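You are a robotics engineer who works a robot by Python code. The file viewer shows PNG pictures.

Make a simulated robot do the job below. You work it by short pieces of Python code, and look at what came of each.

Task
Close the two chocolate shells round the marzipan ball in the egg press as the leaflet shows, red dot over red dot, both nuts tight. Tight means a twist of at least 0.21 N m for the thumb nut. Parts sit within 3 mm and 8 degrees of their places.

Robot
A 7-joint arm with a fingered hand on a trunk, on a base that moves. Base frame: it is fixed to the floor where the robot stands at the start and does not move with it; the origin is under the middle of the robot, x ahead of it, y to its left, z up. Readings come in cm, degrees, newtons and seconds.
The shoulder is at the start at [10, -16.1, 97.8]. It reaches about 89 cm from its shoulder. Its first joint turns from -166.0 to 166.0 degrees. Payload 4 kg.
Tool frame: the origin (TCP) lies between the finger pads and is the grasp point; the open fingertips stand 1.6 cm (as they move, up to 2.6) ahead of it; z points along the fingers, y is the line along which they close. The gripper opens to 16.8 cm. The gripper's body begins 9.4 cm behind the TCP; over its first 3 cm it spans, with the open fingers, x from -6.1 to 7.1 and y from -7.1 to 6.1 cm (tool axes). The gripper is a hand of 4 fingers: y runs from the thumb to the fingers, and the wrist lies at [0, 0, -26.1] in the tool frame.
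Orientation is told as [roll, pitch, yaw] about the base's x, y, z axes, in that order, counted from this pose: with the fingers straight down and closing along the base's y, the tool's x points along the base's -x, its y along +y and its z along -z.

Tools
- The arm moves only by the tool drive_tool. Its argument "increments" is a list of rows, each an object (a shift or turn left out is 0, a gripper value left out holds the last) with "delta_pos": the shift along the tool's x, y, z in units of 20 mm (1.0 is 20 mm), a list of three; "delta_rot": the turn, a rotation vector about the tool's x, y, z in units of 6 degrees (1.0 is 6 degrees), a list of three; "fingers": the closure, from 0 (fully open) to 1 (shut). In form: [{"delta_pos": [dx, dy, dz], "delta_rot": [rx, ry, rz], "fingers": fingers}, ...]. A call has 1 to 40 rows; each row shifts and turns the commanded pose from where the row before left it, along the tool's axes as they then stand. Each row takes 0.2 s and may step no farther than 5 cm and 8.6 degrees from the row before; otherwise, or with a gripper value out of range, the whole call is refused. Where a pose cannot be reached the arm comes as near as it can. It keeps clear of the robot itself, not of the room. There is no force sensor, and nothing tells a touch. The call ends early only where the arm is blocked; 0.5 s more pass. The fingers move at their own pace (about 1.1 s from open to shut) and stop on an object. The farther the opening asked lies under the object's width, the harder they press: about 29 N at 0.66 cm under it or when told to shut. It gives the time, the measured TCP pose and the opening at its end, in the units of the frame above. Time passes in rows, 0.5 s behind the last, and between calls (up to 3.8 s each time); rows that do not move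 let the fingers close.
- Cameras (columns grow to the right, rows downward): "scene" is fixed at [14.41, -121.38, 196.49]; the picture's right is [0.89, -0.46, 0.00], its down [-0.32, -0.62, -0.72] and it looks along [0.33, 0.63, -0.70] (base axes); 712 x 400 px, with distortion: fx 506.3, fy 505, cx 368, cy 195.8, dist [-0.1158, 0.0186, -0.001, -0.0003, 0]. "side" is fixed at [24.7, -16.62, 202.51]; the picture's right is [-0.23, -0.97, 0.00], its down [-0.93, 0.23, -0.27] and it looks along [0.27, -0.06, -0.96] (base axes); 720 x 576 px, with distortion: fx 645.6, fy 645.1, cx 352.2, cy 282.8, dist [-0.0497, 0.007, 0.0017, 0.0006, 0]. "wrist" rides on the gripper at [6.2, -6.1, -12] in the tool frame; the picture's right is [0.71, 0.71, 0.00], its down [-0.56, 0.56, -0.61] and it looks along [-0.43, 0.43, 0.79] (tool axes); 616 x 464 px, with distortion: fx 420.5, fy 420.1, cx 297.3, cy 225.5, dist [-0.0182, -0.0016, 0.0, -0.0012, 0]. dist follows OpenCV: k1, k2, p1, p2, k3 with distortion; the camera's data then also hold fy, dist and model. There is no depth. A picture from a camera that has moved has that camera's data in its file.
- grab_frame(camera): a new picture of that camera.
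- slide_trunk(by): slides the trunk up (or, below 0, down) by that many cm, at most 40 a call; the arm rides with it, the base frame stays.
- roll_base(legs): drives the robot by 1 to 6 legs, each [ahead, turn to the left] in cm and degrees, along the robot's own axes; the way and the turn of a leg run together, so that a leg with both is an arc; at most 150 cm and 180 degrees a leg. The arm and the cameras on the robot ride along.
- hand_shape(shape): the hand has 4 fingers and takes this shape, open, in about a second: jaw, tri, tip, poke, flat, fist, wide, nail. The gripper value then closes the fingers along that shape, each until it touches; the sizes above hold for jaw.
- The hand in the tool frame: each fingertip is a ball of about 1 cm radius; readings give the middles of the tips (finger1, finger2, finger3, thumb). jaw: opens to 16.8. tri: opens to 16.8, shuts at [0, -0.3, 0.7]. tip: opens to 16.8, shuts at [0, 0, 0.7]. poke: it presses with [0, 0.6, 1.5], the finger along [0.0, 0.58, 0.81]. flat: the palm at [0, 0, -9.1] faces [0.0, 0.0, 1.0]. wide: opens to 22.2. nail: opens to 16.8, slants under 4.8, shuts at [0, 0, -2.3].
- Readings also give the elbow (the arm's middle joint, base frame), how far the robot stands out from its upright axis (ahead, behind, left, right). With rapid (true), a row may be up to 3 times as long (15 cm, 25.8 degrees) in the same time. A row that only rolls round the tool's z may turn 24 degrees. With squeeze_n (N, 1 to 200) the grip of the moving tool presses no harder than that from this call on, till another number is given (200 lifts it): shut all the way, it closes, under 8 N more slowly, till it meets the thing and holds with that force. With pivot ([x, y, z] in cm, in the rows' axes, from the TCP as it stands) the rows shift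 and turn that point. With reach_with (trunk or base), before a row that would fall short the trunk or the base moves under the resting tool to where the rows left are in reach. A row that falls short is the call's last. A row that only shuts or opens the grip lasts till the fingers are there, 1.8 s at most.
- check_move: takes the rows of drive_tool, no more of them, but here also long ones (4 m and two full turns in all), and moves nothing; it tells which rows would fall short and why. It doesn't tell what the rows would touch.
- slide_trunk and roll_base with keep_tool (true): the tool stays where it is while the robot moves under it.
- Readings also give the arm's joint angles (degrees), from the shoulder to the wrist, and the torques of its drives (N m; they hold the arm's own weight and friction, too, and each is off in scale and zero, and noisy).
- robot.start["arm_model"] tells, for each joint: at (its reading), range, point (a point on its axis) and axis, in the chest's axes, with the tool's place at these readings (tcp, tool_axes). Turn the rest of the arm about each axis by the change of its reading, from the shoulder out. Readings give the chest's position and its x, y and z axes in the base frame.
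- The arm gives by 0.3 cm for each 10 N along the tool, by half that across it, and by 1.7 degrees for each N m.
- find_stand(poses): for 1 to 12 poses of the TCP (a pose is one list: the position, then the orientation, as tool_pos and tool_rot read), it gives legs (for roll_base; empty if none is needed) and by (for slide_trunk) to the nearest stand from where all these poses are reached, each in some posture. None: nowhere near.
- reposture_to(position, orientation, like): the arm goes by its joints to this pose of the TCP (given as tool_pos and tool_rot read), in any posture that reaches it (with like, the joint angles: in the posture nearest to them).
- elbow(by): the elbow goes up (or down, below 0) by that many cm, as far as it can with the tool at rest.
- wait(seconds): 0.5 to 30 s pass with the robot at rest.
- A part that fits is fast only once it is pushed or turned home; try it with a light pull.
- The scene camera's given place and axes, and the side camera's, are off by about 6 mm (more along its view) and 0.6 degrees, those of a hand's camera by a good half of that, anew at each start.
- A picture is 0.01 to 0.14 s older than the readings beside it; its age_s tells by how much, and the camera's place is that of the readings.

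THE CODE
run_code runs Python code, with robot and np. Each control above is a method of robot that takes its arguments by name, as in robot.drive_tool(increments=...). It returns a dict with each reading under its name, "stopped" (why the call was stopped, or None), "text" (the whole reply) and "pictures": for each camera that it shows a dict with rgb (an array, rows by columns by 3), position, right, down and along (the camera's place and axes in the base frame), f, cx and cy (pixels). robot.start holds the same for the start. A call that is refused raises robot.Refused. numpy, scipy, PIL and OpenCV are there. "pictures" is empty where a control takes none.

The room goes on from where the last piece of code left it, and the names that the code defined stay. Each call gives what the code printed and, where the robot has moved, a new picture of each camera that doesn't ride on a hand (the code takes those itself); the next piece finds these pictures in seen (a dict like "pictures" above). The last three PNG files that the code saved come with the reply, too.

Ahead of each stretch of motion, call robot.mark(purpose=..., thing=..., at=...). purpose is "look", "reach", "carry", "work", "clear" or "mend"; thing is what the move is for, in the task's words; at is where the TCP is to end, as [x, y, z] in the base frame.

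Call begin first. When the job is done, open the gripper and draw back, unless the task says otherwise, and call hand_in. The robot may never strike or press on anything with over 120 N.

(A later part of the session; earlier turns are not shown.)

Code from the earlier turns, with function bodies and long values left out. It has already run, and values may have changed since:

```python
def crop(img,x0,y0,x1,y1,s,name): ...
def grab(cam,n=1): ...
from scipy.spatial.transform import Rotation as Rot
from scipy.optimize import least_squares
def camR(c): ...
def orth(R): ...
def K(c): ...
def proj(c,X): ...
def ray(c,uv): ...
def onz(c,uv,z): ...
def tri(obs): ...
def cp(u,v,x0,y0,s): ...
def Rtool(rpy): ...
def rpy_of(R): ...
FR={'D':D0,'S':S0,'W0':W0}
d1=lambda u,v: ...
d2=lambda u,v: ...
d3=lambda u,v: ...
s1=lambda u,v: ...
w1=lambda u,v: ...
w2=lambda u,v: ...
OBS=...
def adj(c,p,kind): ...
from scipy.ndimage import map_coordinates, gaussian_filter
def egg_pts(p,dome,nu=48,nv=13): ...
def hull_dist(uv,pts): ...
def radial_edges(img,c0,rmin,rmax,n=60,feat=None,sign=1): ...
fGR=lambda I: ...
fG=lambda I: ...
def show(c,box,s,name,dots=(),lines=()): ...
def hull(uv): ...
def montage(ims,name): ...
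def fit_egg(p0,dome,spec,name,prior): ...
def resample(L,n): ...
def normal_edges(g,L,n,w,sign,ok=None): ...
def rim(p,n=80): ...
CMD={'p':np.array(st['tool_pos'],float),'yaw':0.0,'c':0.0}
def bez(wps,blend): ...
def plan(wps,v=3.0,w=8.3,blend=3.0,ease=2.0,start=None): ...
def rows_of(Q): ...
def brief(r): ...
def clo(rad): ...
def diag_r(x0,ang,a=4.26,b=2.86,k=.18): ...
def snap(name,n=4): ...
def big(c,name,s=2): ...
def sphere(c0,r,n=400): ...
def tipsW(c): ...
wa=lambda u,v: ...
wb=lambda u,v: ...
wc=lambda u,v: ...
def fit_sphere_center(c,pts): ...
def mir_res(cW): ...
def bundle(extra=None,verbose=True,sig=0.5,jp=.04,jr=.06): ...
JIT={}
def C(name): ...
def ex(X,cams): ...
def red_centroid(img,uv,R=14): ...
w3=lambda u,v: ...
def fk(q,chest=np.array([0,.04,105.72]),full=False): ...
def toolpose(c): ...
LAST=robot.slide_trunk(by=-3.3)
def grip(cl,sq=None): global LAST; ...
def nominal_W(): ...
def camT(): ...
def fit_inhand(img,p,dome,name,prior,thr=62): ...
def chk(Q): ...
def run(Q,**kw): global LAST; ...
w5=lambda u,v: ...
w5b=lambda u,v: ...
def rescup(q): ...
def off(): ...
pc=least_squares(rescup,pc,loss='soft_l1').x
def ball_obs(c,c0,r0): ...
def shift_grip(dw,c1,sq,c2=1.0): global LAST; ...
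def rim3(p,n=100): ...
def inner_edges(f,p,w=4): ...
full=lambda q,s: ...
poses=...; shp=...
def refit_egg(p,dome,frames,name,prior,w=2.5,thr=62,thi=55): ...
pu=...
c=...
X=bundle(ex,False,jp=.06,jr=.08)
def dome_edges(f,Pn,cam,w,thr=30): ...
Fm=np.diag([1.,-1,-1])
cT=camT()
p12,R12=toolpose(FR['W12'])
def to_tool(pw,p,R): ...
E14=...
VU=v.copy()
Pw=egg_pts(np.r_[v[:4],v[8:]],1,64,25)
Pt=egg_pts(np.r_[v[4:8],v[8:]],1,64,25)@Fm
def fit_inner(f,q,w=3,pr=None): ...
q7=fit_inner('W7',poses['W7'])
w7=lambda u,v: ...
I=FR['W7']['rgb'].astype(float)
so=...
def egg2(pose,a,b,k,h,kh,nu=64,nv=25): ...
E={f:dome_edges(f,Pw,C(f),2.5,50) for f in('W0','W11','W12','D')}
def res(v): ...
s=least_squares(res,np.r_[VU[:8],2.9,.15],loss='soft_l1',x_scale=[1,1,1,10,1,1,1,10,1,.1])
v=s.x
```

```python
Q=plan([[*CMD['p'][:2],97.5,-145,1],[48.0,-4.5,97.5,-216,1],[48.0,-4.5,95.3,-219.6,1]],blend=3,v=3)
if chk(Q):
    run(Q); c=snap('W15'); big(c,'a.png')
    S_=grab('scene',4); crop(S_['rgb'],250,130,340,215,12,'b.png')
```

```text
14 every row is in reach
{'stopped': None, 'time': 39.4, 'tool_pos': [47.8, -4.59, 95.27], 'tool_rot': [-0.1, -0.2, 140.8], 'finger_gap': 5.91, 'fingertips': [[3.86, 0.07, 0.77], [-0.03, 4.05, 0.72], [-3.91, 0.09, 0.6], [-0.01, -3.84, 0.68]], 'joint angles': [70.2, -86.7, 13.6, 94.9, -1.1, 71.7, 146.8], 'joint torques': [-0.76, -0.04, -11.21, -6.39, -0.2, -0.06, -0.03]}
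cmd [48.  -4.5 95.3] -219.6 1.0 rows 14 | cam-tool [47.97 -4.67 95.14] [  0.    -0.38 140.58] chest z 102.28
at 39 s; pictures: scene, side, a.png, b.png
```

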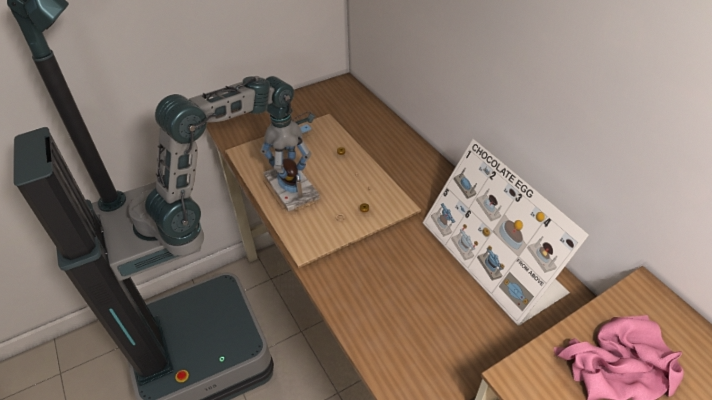

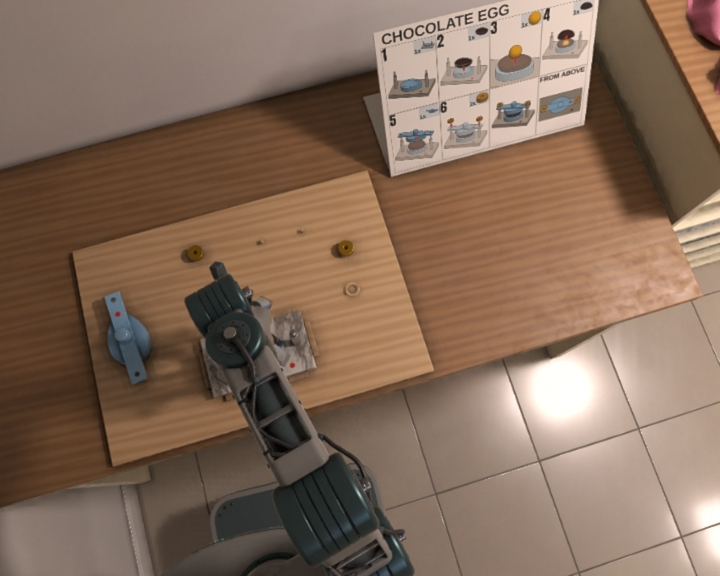

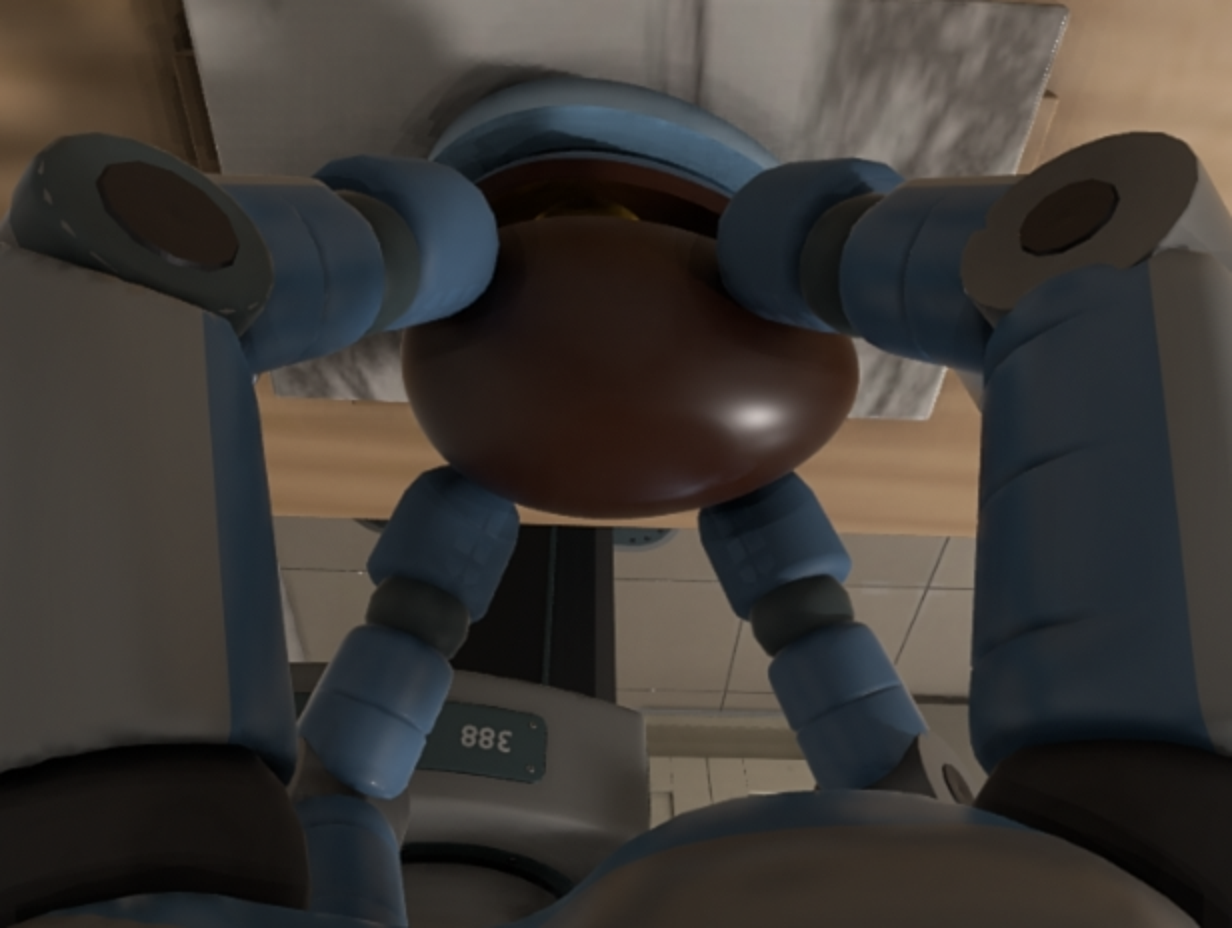

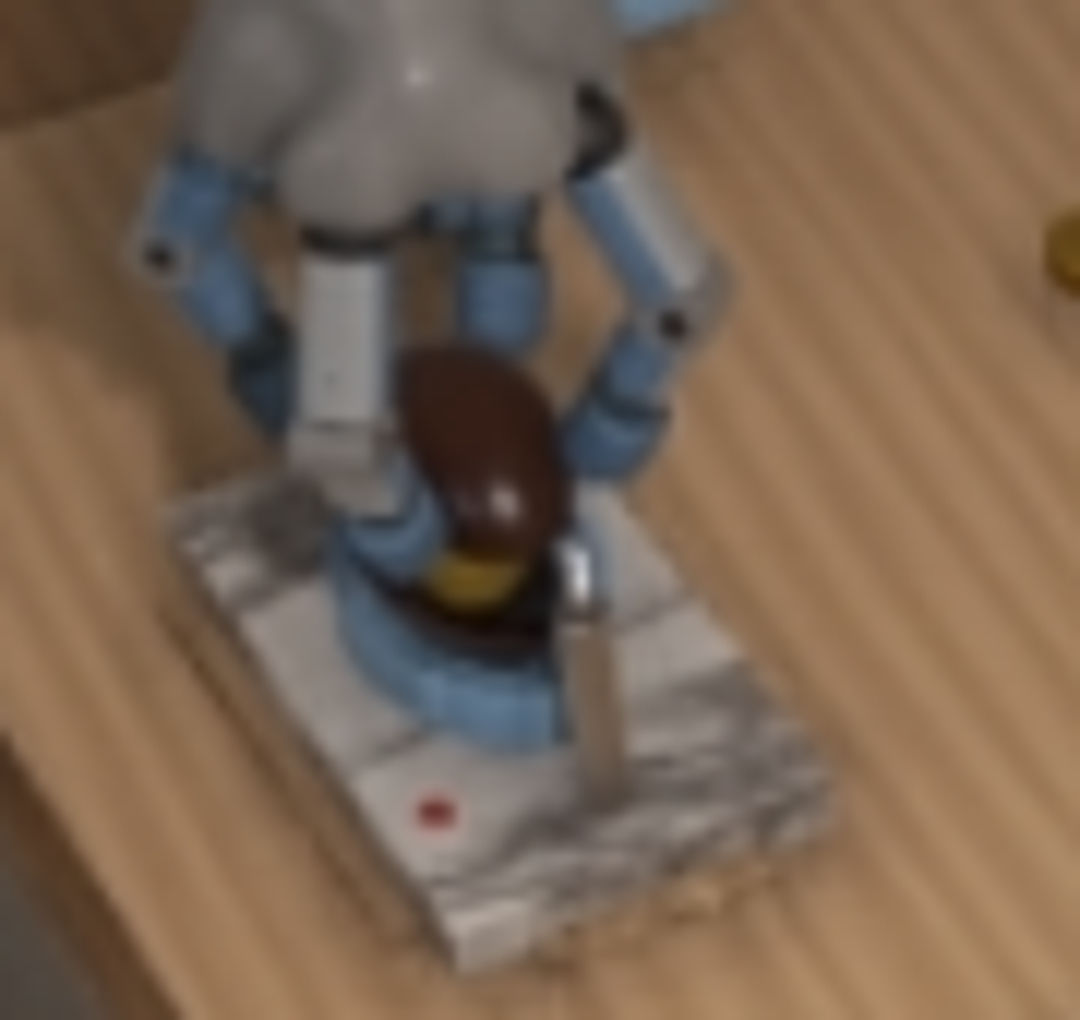

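```python
OBS['mFR']['W15']=w2(1064,7); OBS['mNR']['W15']=w2(930,419)
X=bundle(ex,False,jp=.06,jr=.08); print({k:X[k] for k in('postR','postL','shR','mFR','mNR')},JIT['W15'])
JIT['W7']=JIT['W6']; q7=fit_inner('W7',q7); print(q7)
pc=least_squares(rescup,pc,loss='soft_l1').x; print(pc)
c=C('W15'); cT=camT()
PT=np.r_[.27,-.42,-1.62,-48.]
im=dict(c); im['rgb']=np.clip(c['rgb']*1.7,0,255).astype(np.uint8)
show(im,(180,20,450,280),5,'a.png',[],[proj(c,rim3(full(q7,so))),proj(c,rim3(full(q7,shp))),proj(c,rim(np.r_[pc[:4],pc[7:]])),hull(proj(cT,egg2(PT,*so,2.93,.04)@Fm))])
```

```text
{'D': array([-0.13, -0.16, -0.28,  0.11, -0.24, -0.27]), 'S': array([-0.06, -0.07,  0.09,  0.03, -0.15, -0.91]), 'W': array([-0.21,  0.09,  0.36,  0.21,  0.09, -0.27])} [0.03 0.16 0.2  0.12 0.1  0.1 ]
mir [-0.19 -1.07 -0.34 -0.65 -0.33 -0.82 -0.55  0.03 -0.17 -1.18  0.78 -0.25  0.4   0.1 ]
{'postR': array([ 48.26, -12.35,  96.33]), 'postL': array([47.53,  2.3 , 96.31]), 'shR': array([ 48.26, -12.34,  93.98]), 'mFR': array([ 53.74, -14.03,  87.15]), 'mNR': array([ 42.97, -14.71,  87.23])} [ 0.06  0.04 -0.01  0.01 -0.02 -0.04]
[ 47.83  -5.05  90.68 -87.45  -1.95  -0.14]
[ 47.89  -4.88  89.42 -87.01   3.96   2.66   0.17   4.93   3.48   0.16]
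at 39 s; pictures: a.png
```

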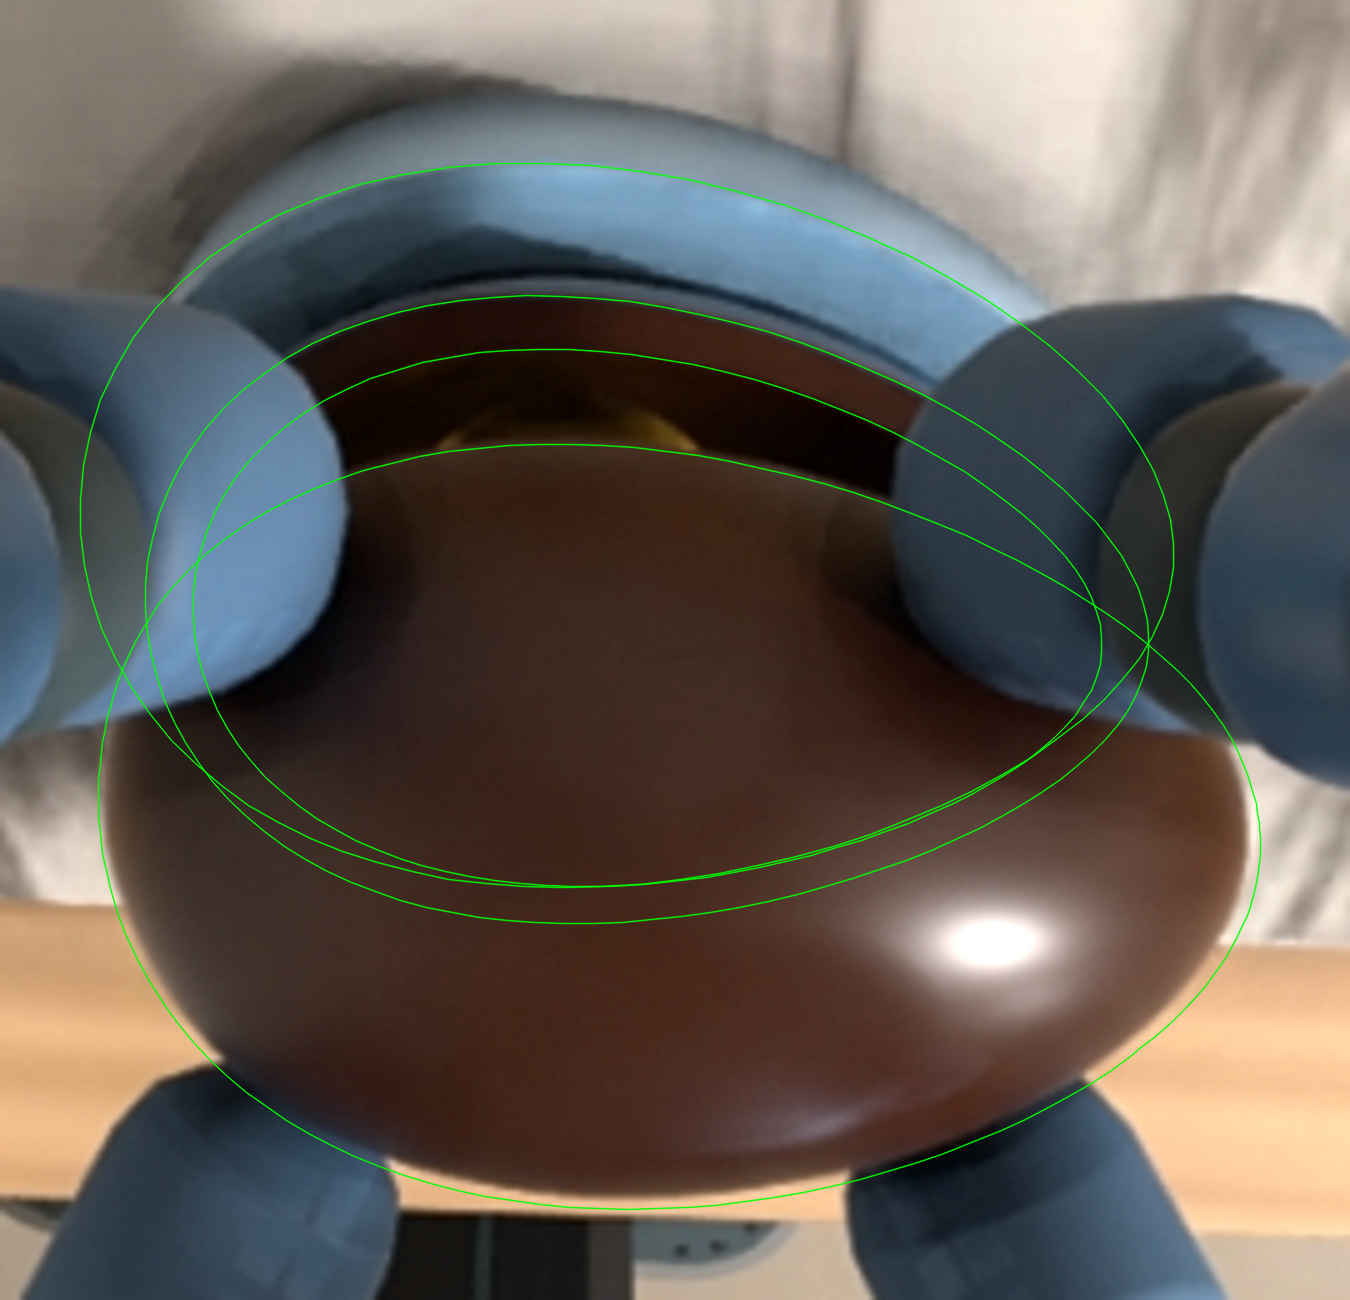

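```python
o=off(); tgt=np.r_[47.95,-4.56,92.45,-219.3,1]; print(o)
o[2]=.08
run(plan([tgt+o+[0,0,1.5,0,0],tgt+o],v=1.0,blend=1)); c=snap('W16')
im=dict(c); im['rgb']=np.clip(c['rgb']*1.7,0,255).astype(np.uint8); c=C('W16')
show(im,(180,40,450,280),5,'a.png',[],[proj(c,rim3(full(q7,so))),proj(c,rim(np.r_[pc[:4],pc[7:]]))])
S_=grab('scene',4); crop(S_['rgb'],250,130,340,215,12,'b.png')
```

```text
[ 0.03  0.17  0.16 -0.18  0.  ]
{'stopped': None, 'time': 40.9, 'tool_pos': [47.78, -4.43, 92.49], 'tool_rot': [0.0, 0.1, 140.8], 'finger_gap': 5.91, 'fingertips': [[3.86, 0.07, 0.77], [-0.03, 4.05, 0.72], [-3.91, 0.09, 0.6], [-0.01, -3.84, 0.68]], 'joint angles': [72.4, -89.5, 16.0, 97.0, 0.0, 66.8, 146.4], 'joint torques': [-0.69, -0.32, -12.0, -6.11, -0.2, -0.22, 0.04]}
cmd [47.98 -4.39 92.53] -219.48 1.0 rows 5 | cam-tool [47.9  -4.41 92.46] [ -0.23   0.04 140.69] chest z 102.28
at 41 s; pictures: scene, side, a.png, b.png
```

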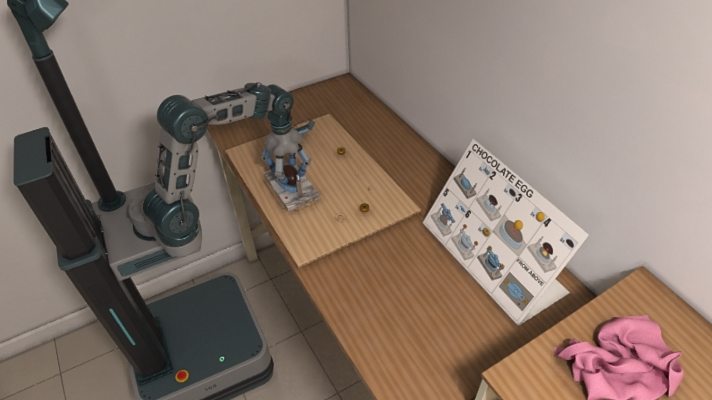

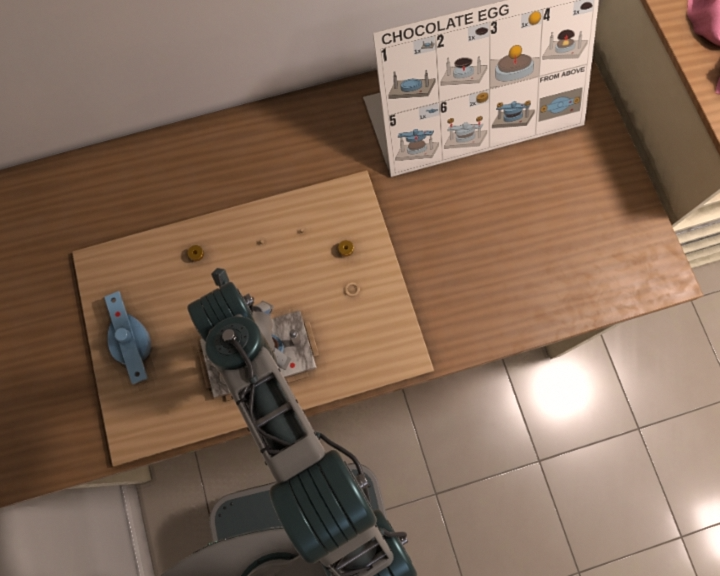

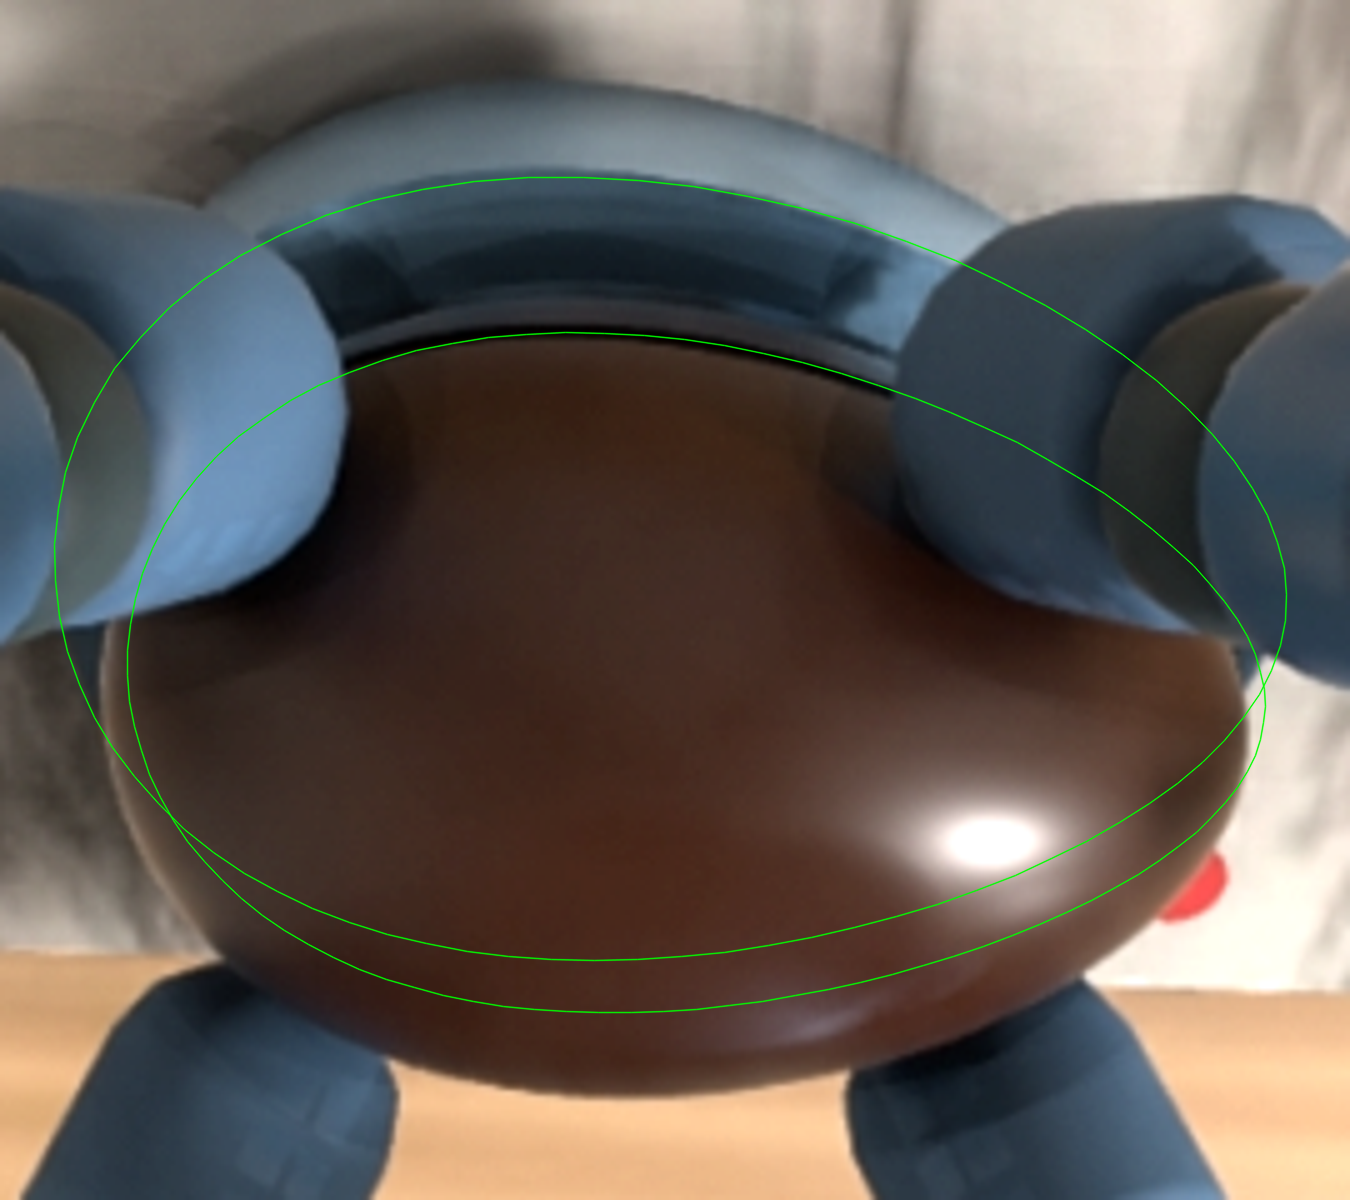

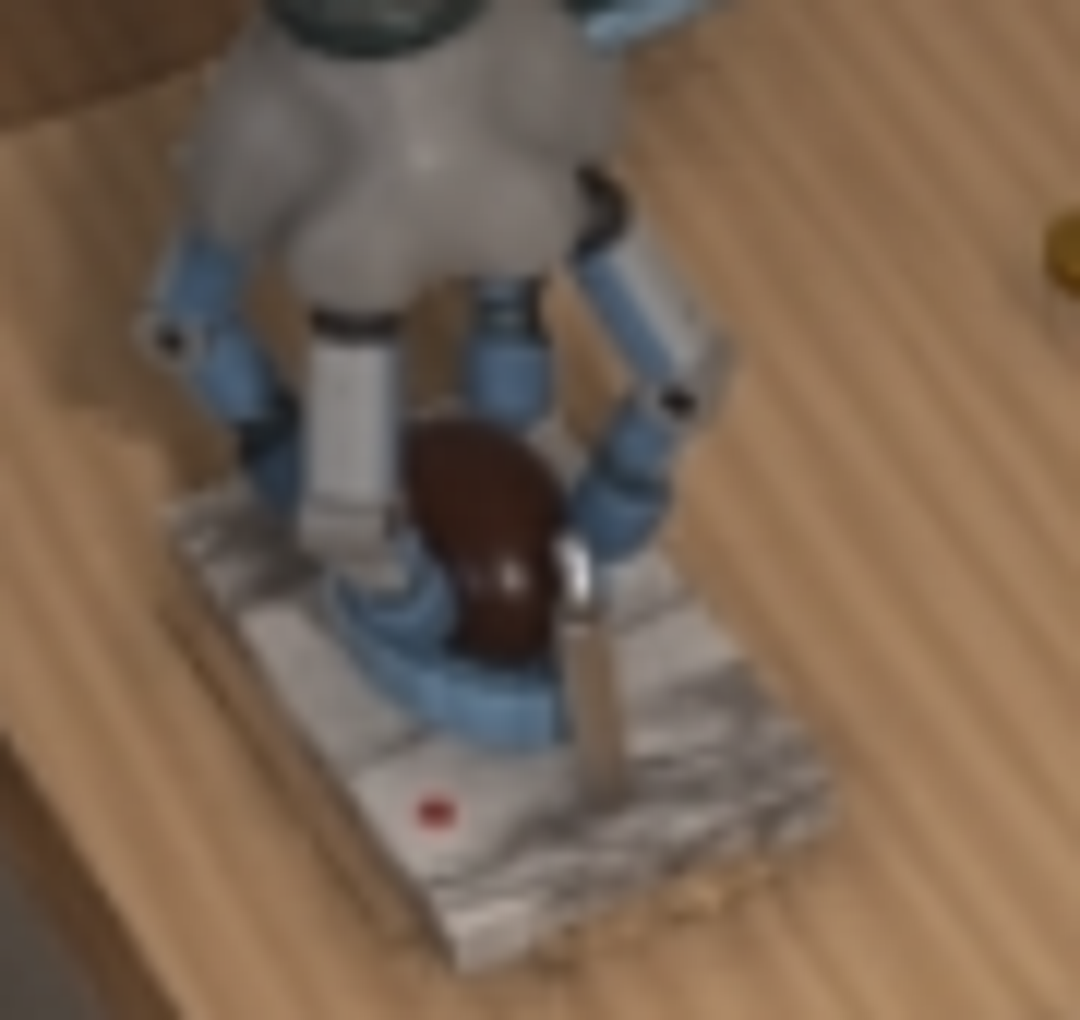

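```python
dw=np.array([.06,-.1,-.06]); Q=np.array([np.r_[CMD['p'],CMD['yaw'],1],np.r_[CMD['p']+dw,CMD['yaw'],1]])
run(Q); c=snap('W17'); im=dict(c); im['rgb']=np.clip(c['rgb']*1.7,0,255).astype(np.uint8); c=C('W17')
show(im,(180,40,450,280),5,'a.png',[],[proj(c,rim3(full(q7,so))),proj(c,rim(np.r_[pc[:4],pc[7:]]))])
```

```text
{'stopped': None, 'time': 41.4, 'tool_pos': [47.9, -4.48, 92.45], 'tool_rot': [-0.1, 0.1, 140.8], 'finger_gap': 5.91, 'fingertips': [[3.86, 0.07, 0.77], [-0.03, 4.05, 0.72], [-3.91, 0.09, 0.6], [-0.01, -3.84, 0.68]], 'joint angles': [72.3, -89.4, 16.1, 97.0, -0.1, 66.7, 146.3], 'joint torques': [-1.23, -0.08, -11.68, -6.38, -0.16, -0.11, 0.0]}
cmd [48.04 -4.49 92.47] -219.48 1.0 rows 1 | cam-tool [47.92 -4.46 92.37] [ -0.18  -0.   140.73] chest z 102.28
at 41 s; pictures: scene, side, a.png
```

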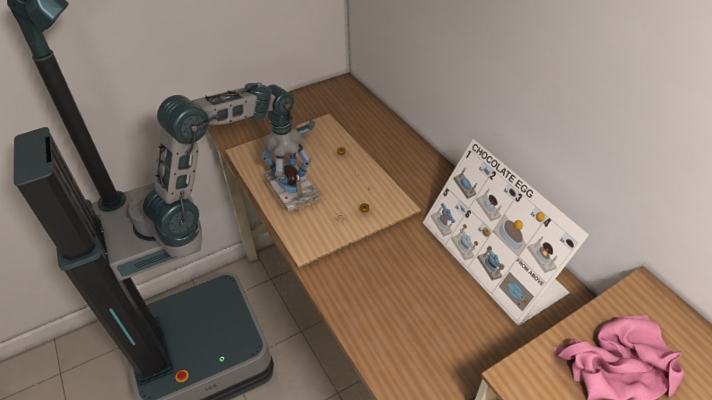

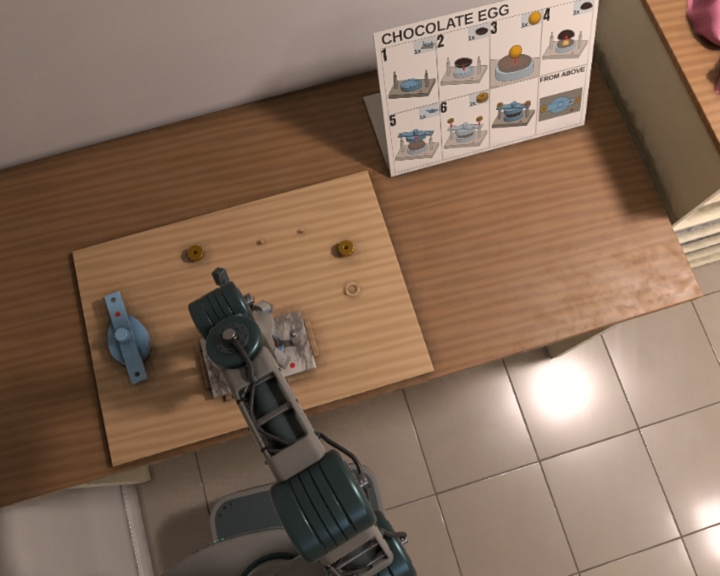

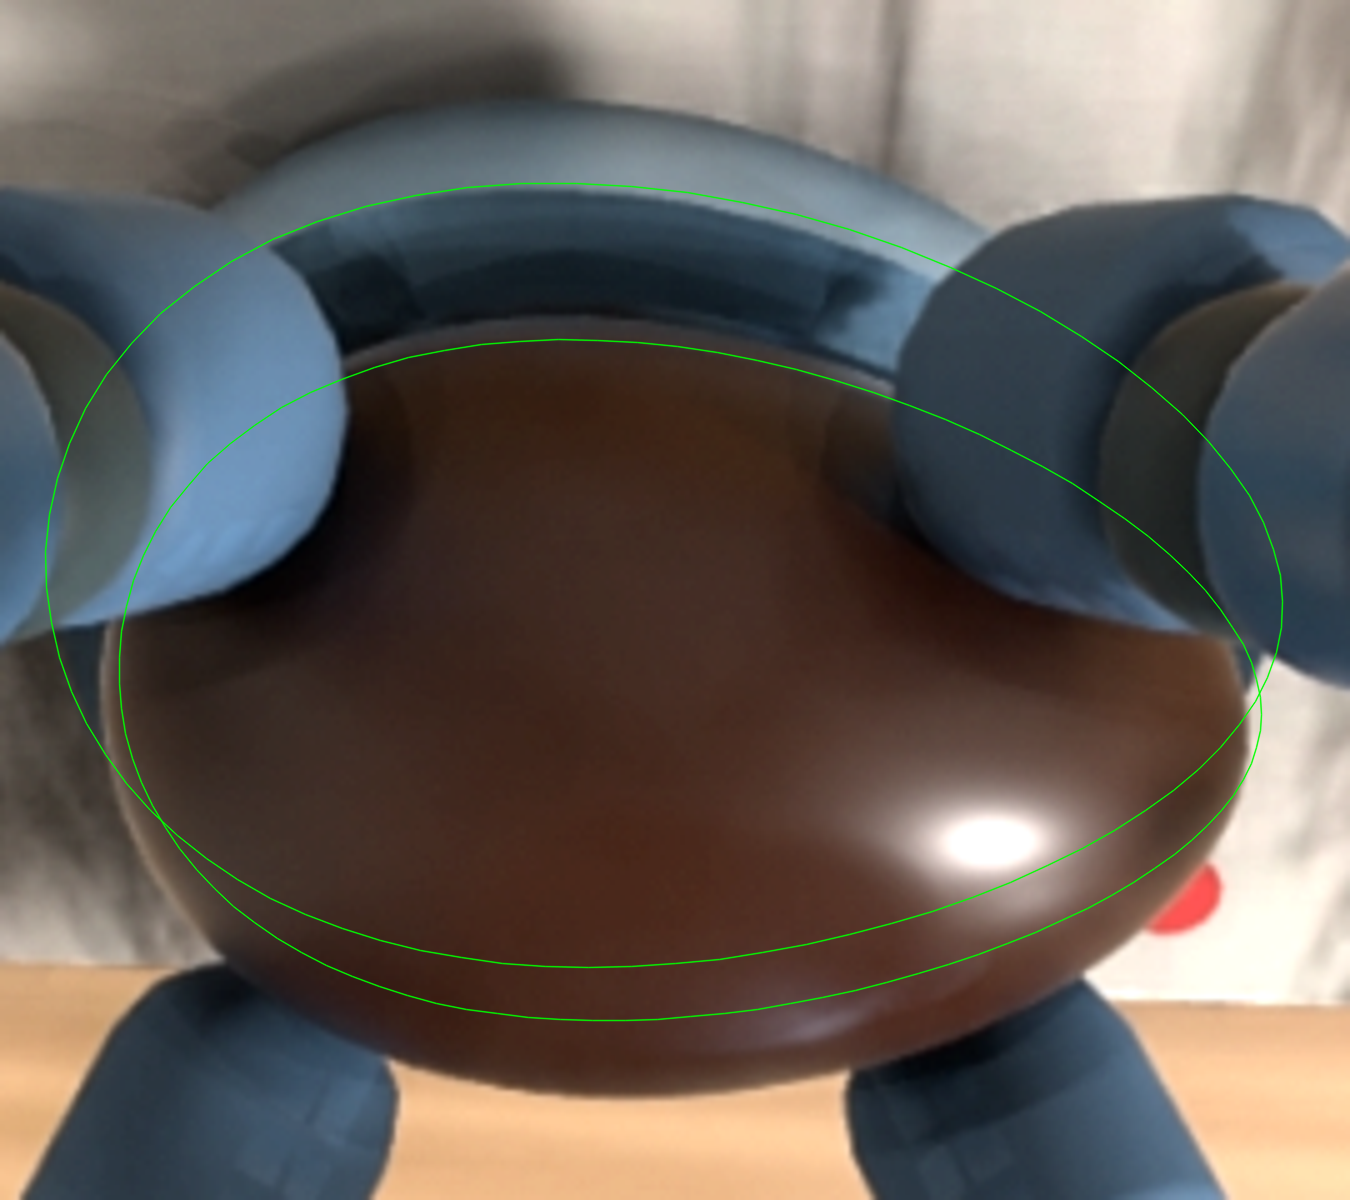

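```python
robot.mark(purpose='clear',thing='upper chocolate shell',at=[48.0,-4.5,100.0])
grip(.54); c=snap('W18'); im=dict(c); im['rgb']=np.clip(c['rgb']*1.5,0,255).astype(np.uint8); c=C('W18')
show(im,(160,20,470,300),4,'a.png',[],[proj(c,rim3(full(q7,so)))])
# bar: holes, knob, dot from the fixed cameras
S6=grab('scene',4); D6=grab('side',6)
crop(D6['rgb'],90,280,170,395,11,'b.png')
```

```text
{'stopped': None, 'time': 42.5, 'tool_pos': [47.89, -4.48, 92.47], 'tool_rot': [-0.1, 0.1, 140.8], 'finger_gap': 7.65, 'fingertips': [[4.82, -0.08, 0.72], [-0.02, 4.84, 0.74], [-4.82, -0.01, 0.71], [-0.01, -4.81, 0.71]], 'joint angles': [72.3, -89.4, 16.1, 97.0, -0.1, 66.7, 146.3], 'joint torques': [-0.82, -0.26, -11.75, -6.09, -0.11, -0.12, 0.01]}
at 43 s; pictures: scene, side, a.png, b.png
```

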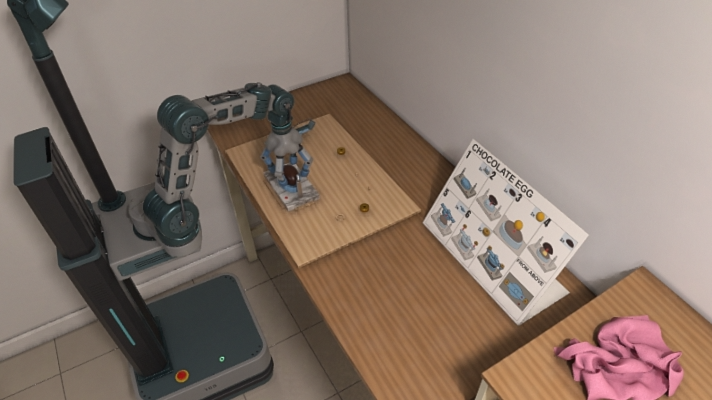

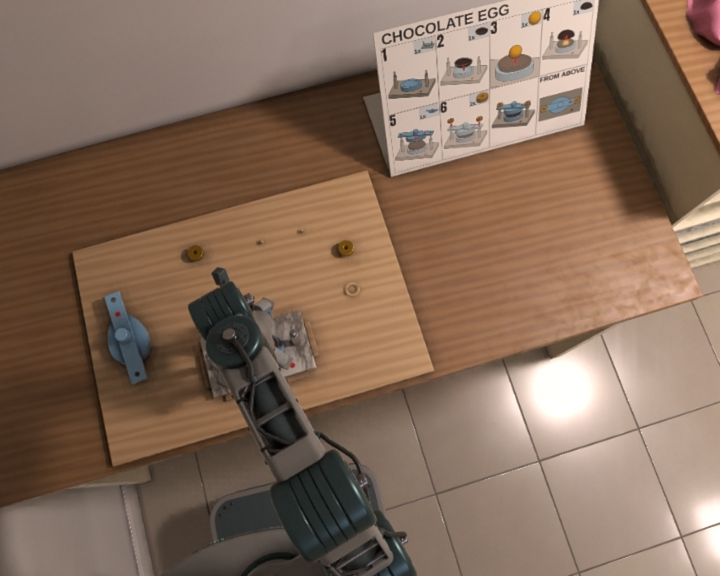

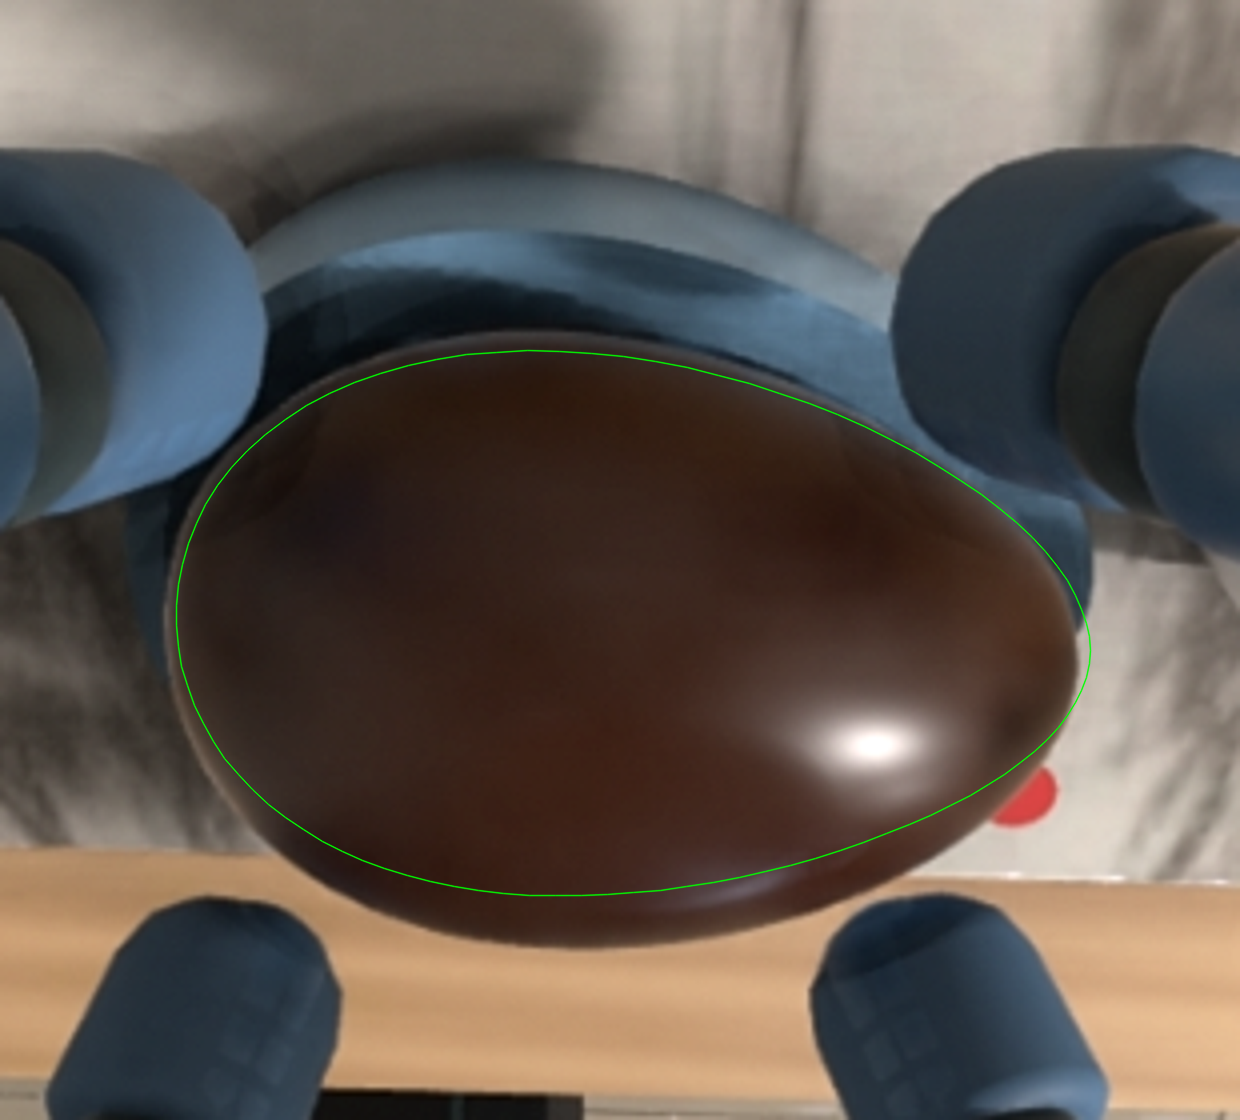

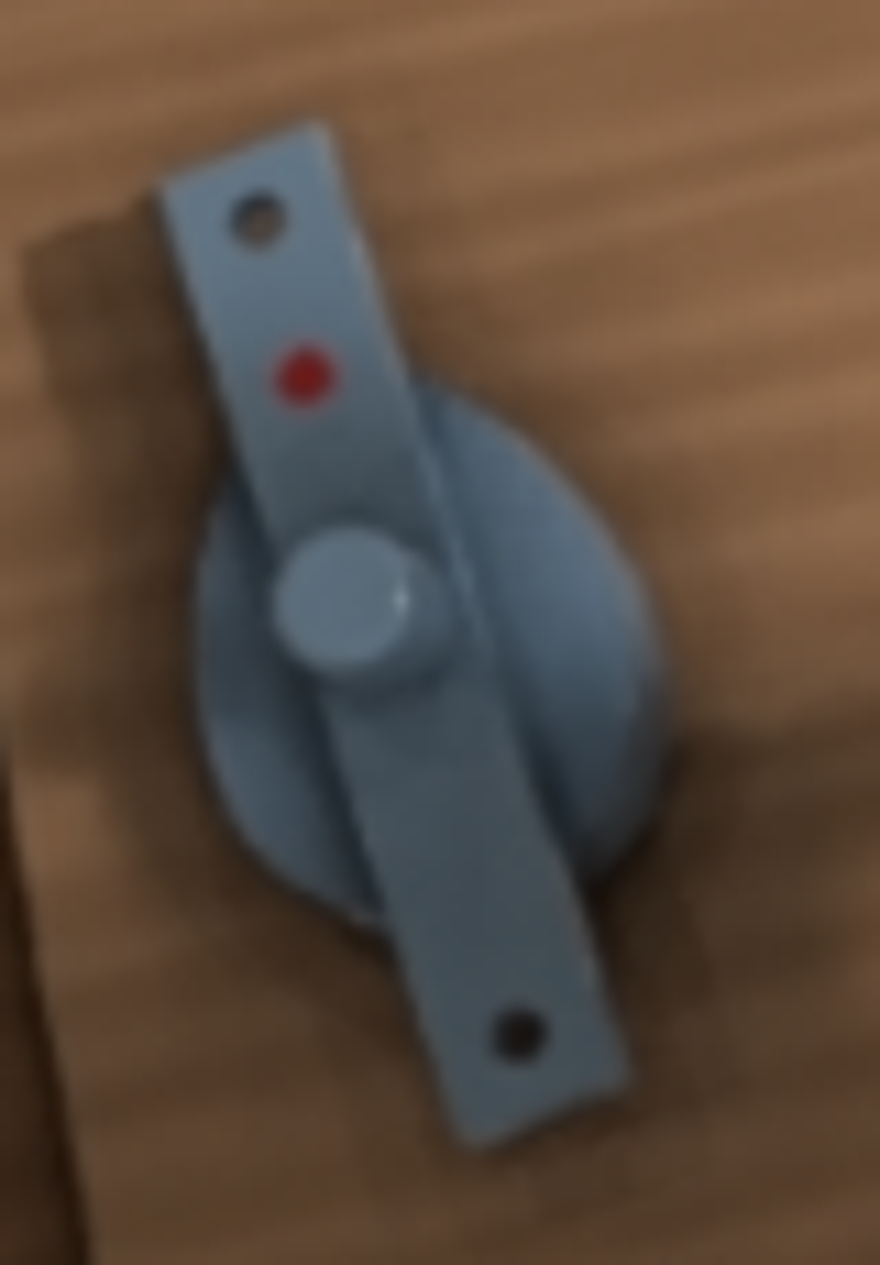

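```python
d6=lambda u,v:cp(u,v,90,280,11)
OBS['barholeF']['D']=d6(258,217); OBS['bardot']['D']=d6(305,376); OBS['knob']['D']=d6(343,598)
OBS['barholeN']={'D':d6(519,1033),'S':cp(221,253,250,120,11)}
hs=onz(C('D'),[d6(258,217),d6(519,1033)],88.3); kn=onz(C('D'),[d6(343,598)],90.3)[0]; dd=hs[0]-hs[1]; ab=np.degrees(np.arctan2(dd[1],dd[0])); print(hs,hs.mean(0),kn,ab,np.linalg.norm(dd))
k=hs.mean(0); ps=ab-45
Q=plan([[*CMD['p'][:2],100.5,-212,.54],[k[0],k[1],100,ps-12,.68],[k[0],k[1],95.5,ps,.7]],blend=2.5,v=3.2)
if chk(np.vstack([Q,plan([[k[0],k[1],90,ps,.7]],start=Q[-1])[1:]])):
    robot.mark(purpose='reach',thing='top bar of the egg press',at=[float(k[0]),float(k[1]),90.1])
    run(Q); c=snap('W19'); big(c,'a.png')
    D7=grab('side',6); S7=grab('scene',6); crop(D7['rgb'],190,295,330,405,9,'b.png'); crop(S7['rgb'],250,130,340,215,12,'c.png')
```

```text
[[63.77 18.95 88.3 ]
 [49.16 16.74 88.3 ]] [56.47 17.85 88.3 ] [56.41 17.88 90.3 ] 8.603765302067881 14.77556109488738
30 every row is in reach
{'stopped': None, 'time': 48.2, 'tool_pos': [56.13, 17.82, 95.71], 'tool_rot': [0.0, 0.0, -36.0], 'finger_gap': 5.03, 'fingertips': [[3.5, 0.03, 0.64], [0.01, 3.51, 0.66], [-3.59, 0.05, 0.73], [-0.02, -3.5, 0.7]], 'joint angles': [48.1, -82.2, 45.4, 44.6, -23.8, 89.9, 4.0], 'joint torques': [-1.11, -0.05, -16.86, -5.88, -0.03, -0.11, -0.01]}
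cmd [56.47 17.85 95.5 ] -36.4 0.7 rows 26 | cam-tool [56.04 17.81 95.58] [  0.11  -0.12 -36.03] chest z 102.3
at 48 s; pictures: scene, side, a.png, b.png, c.png
```

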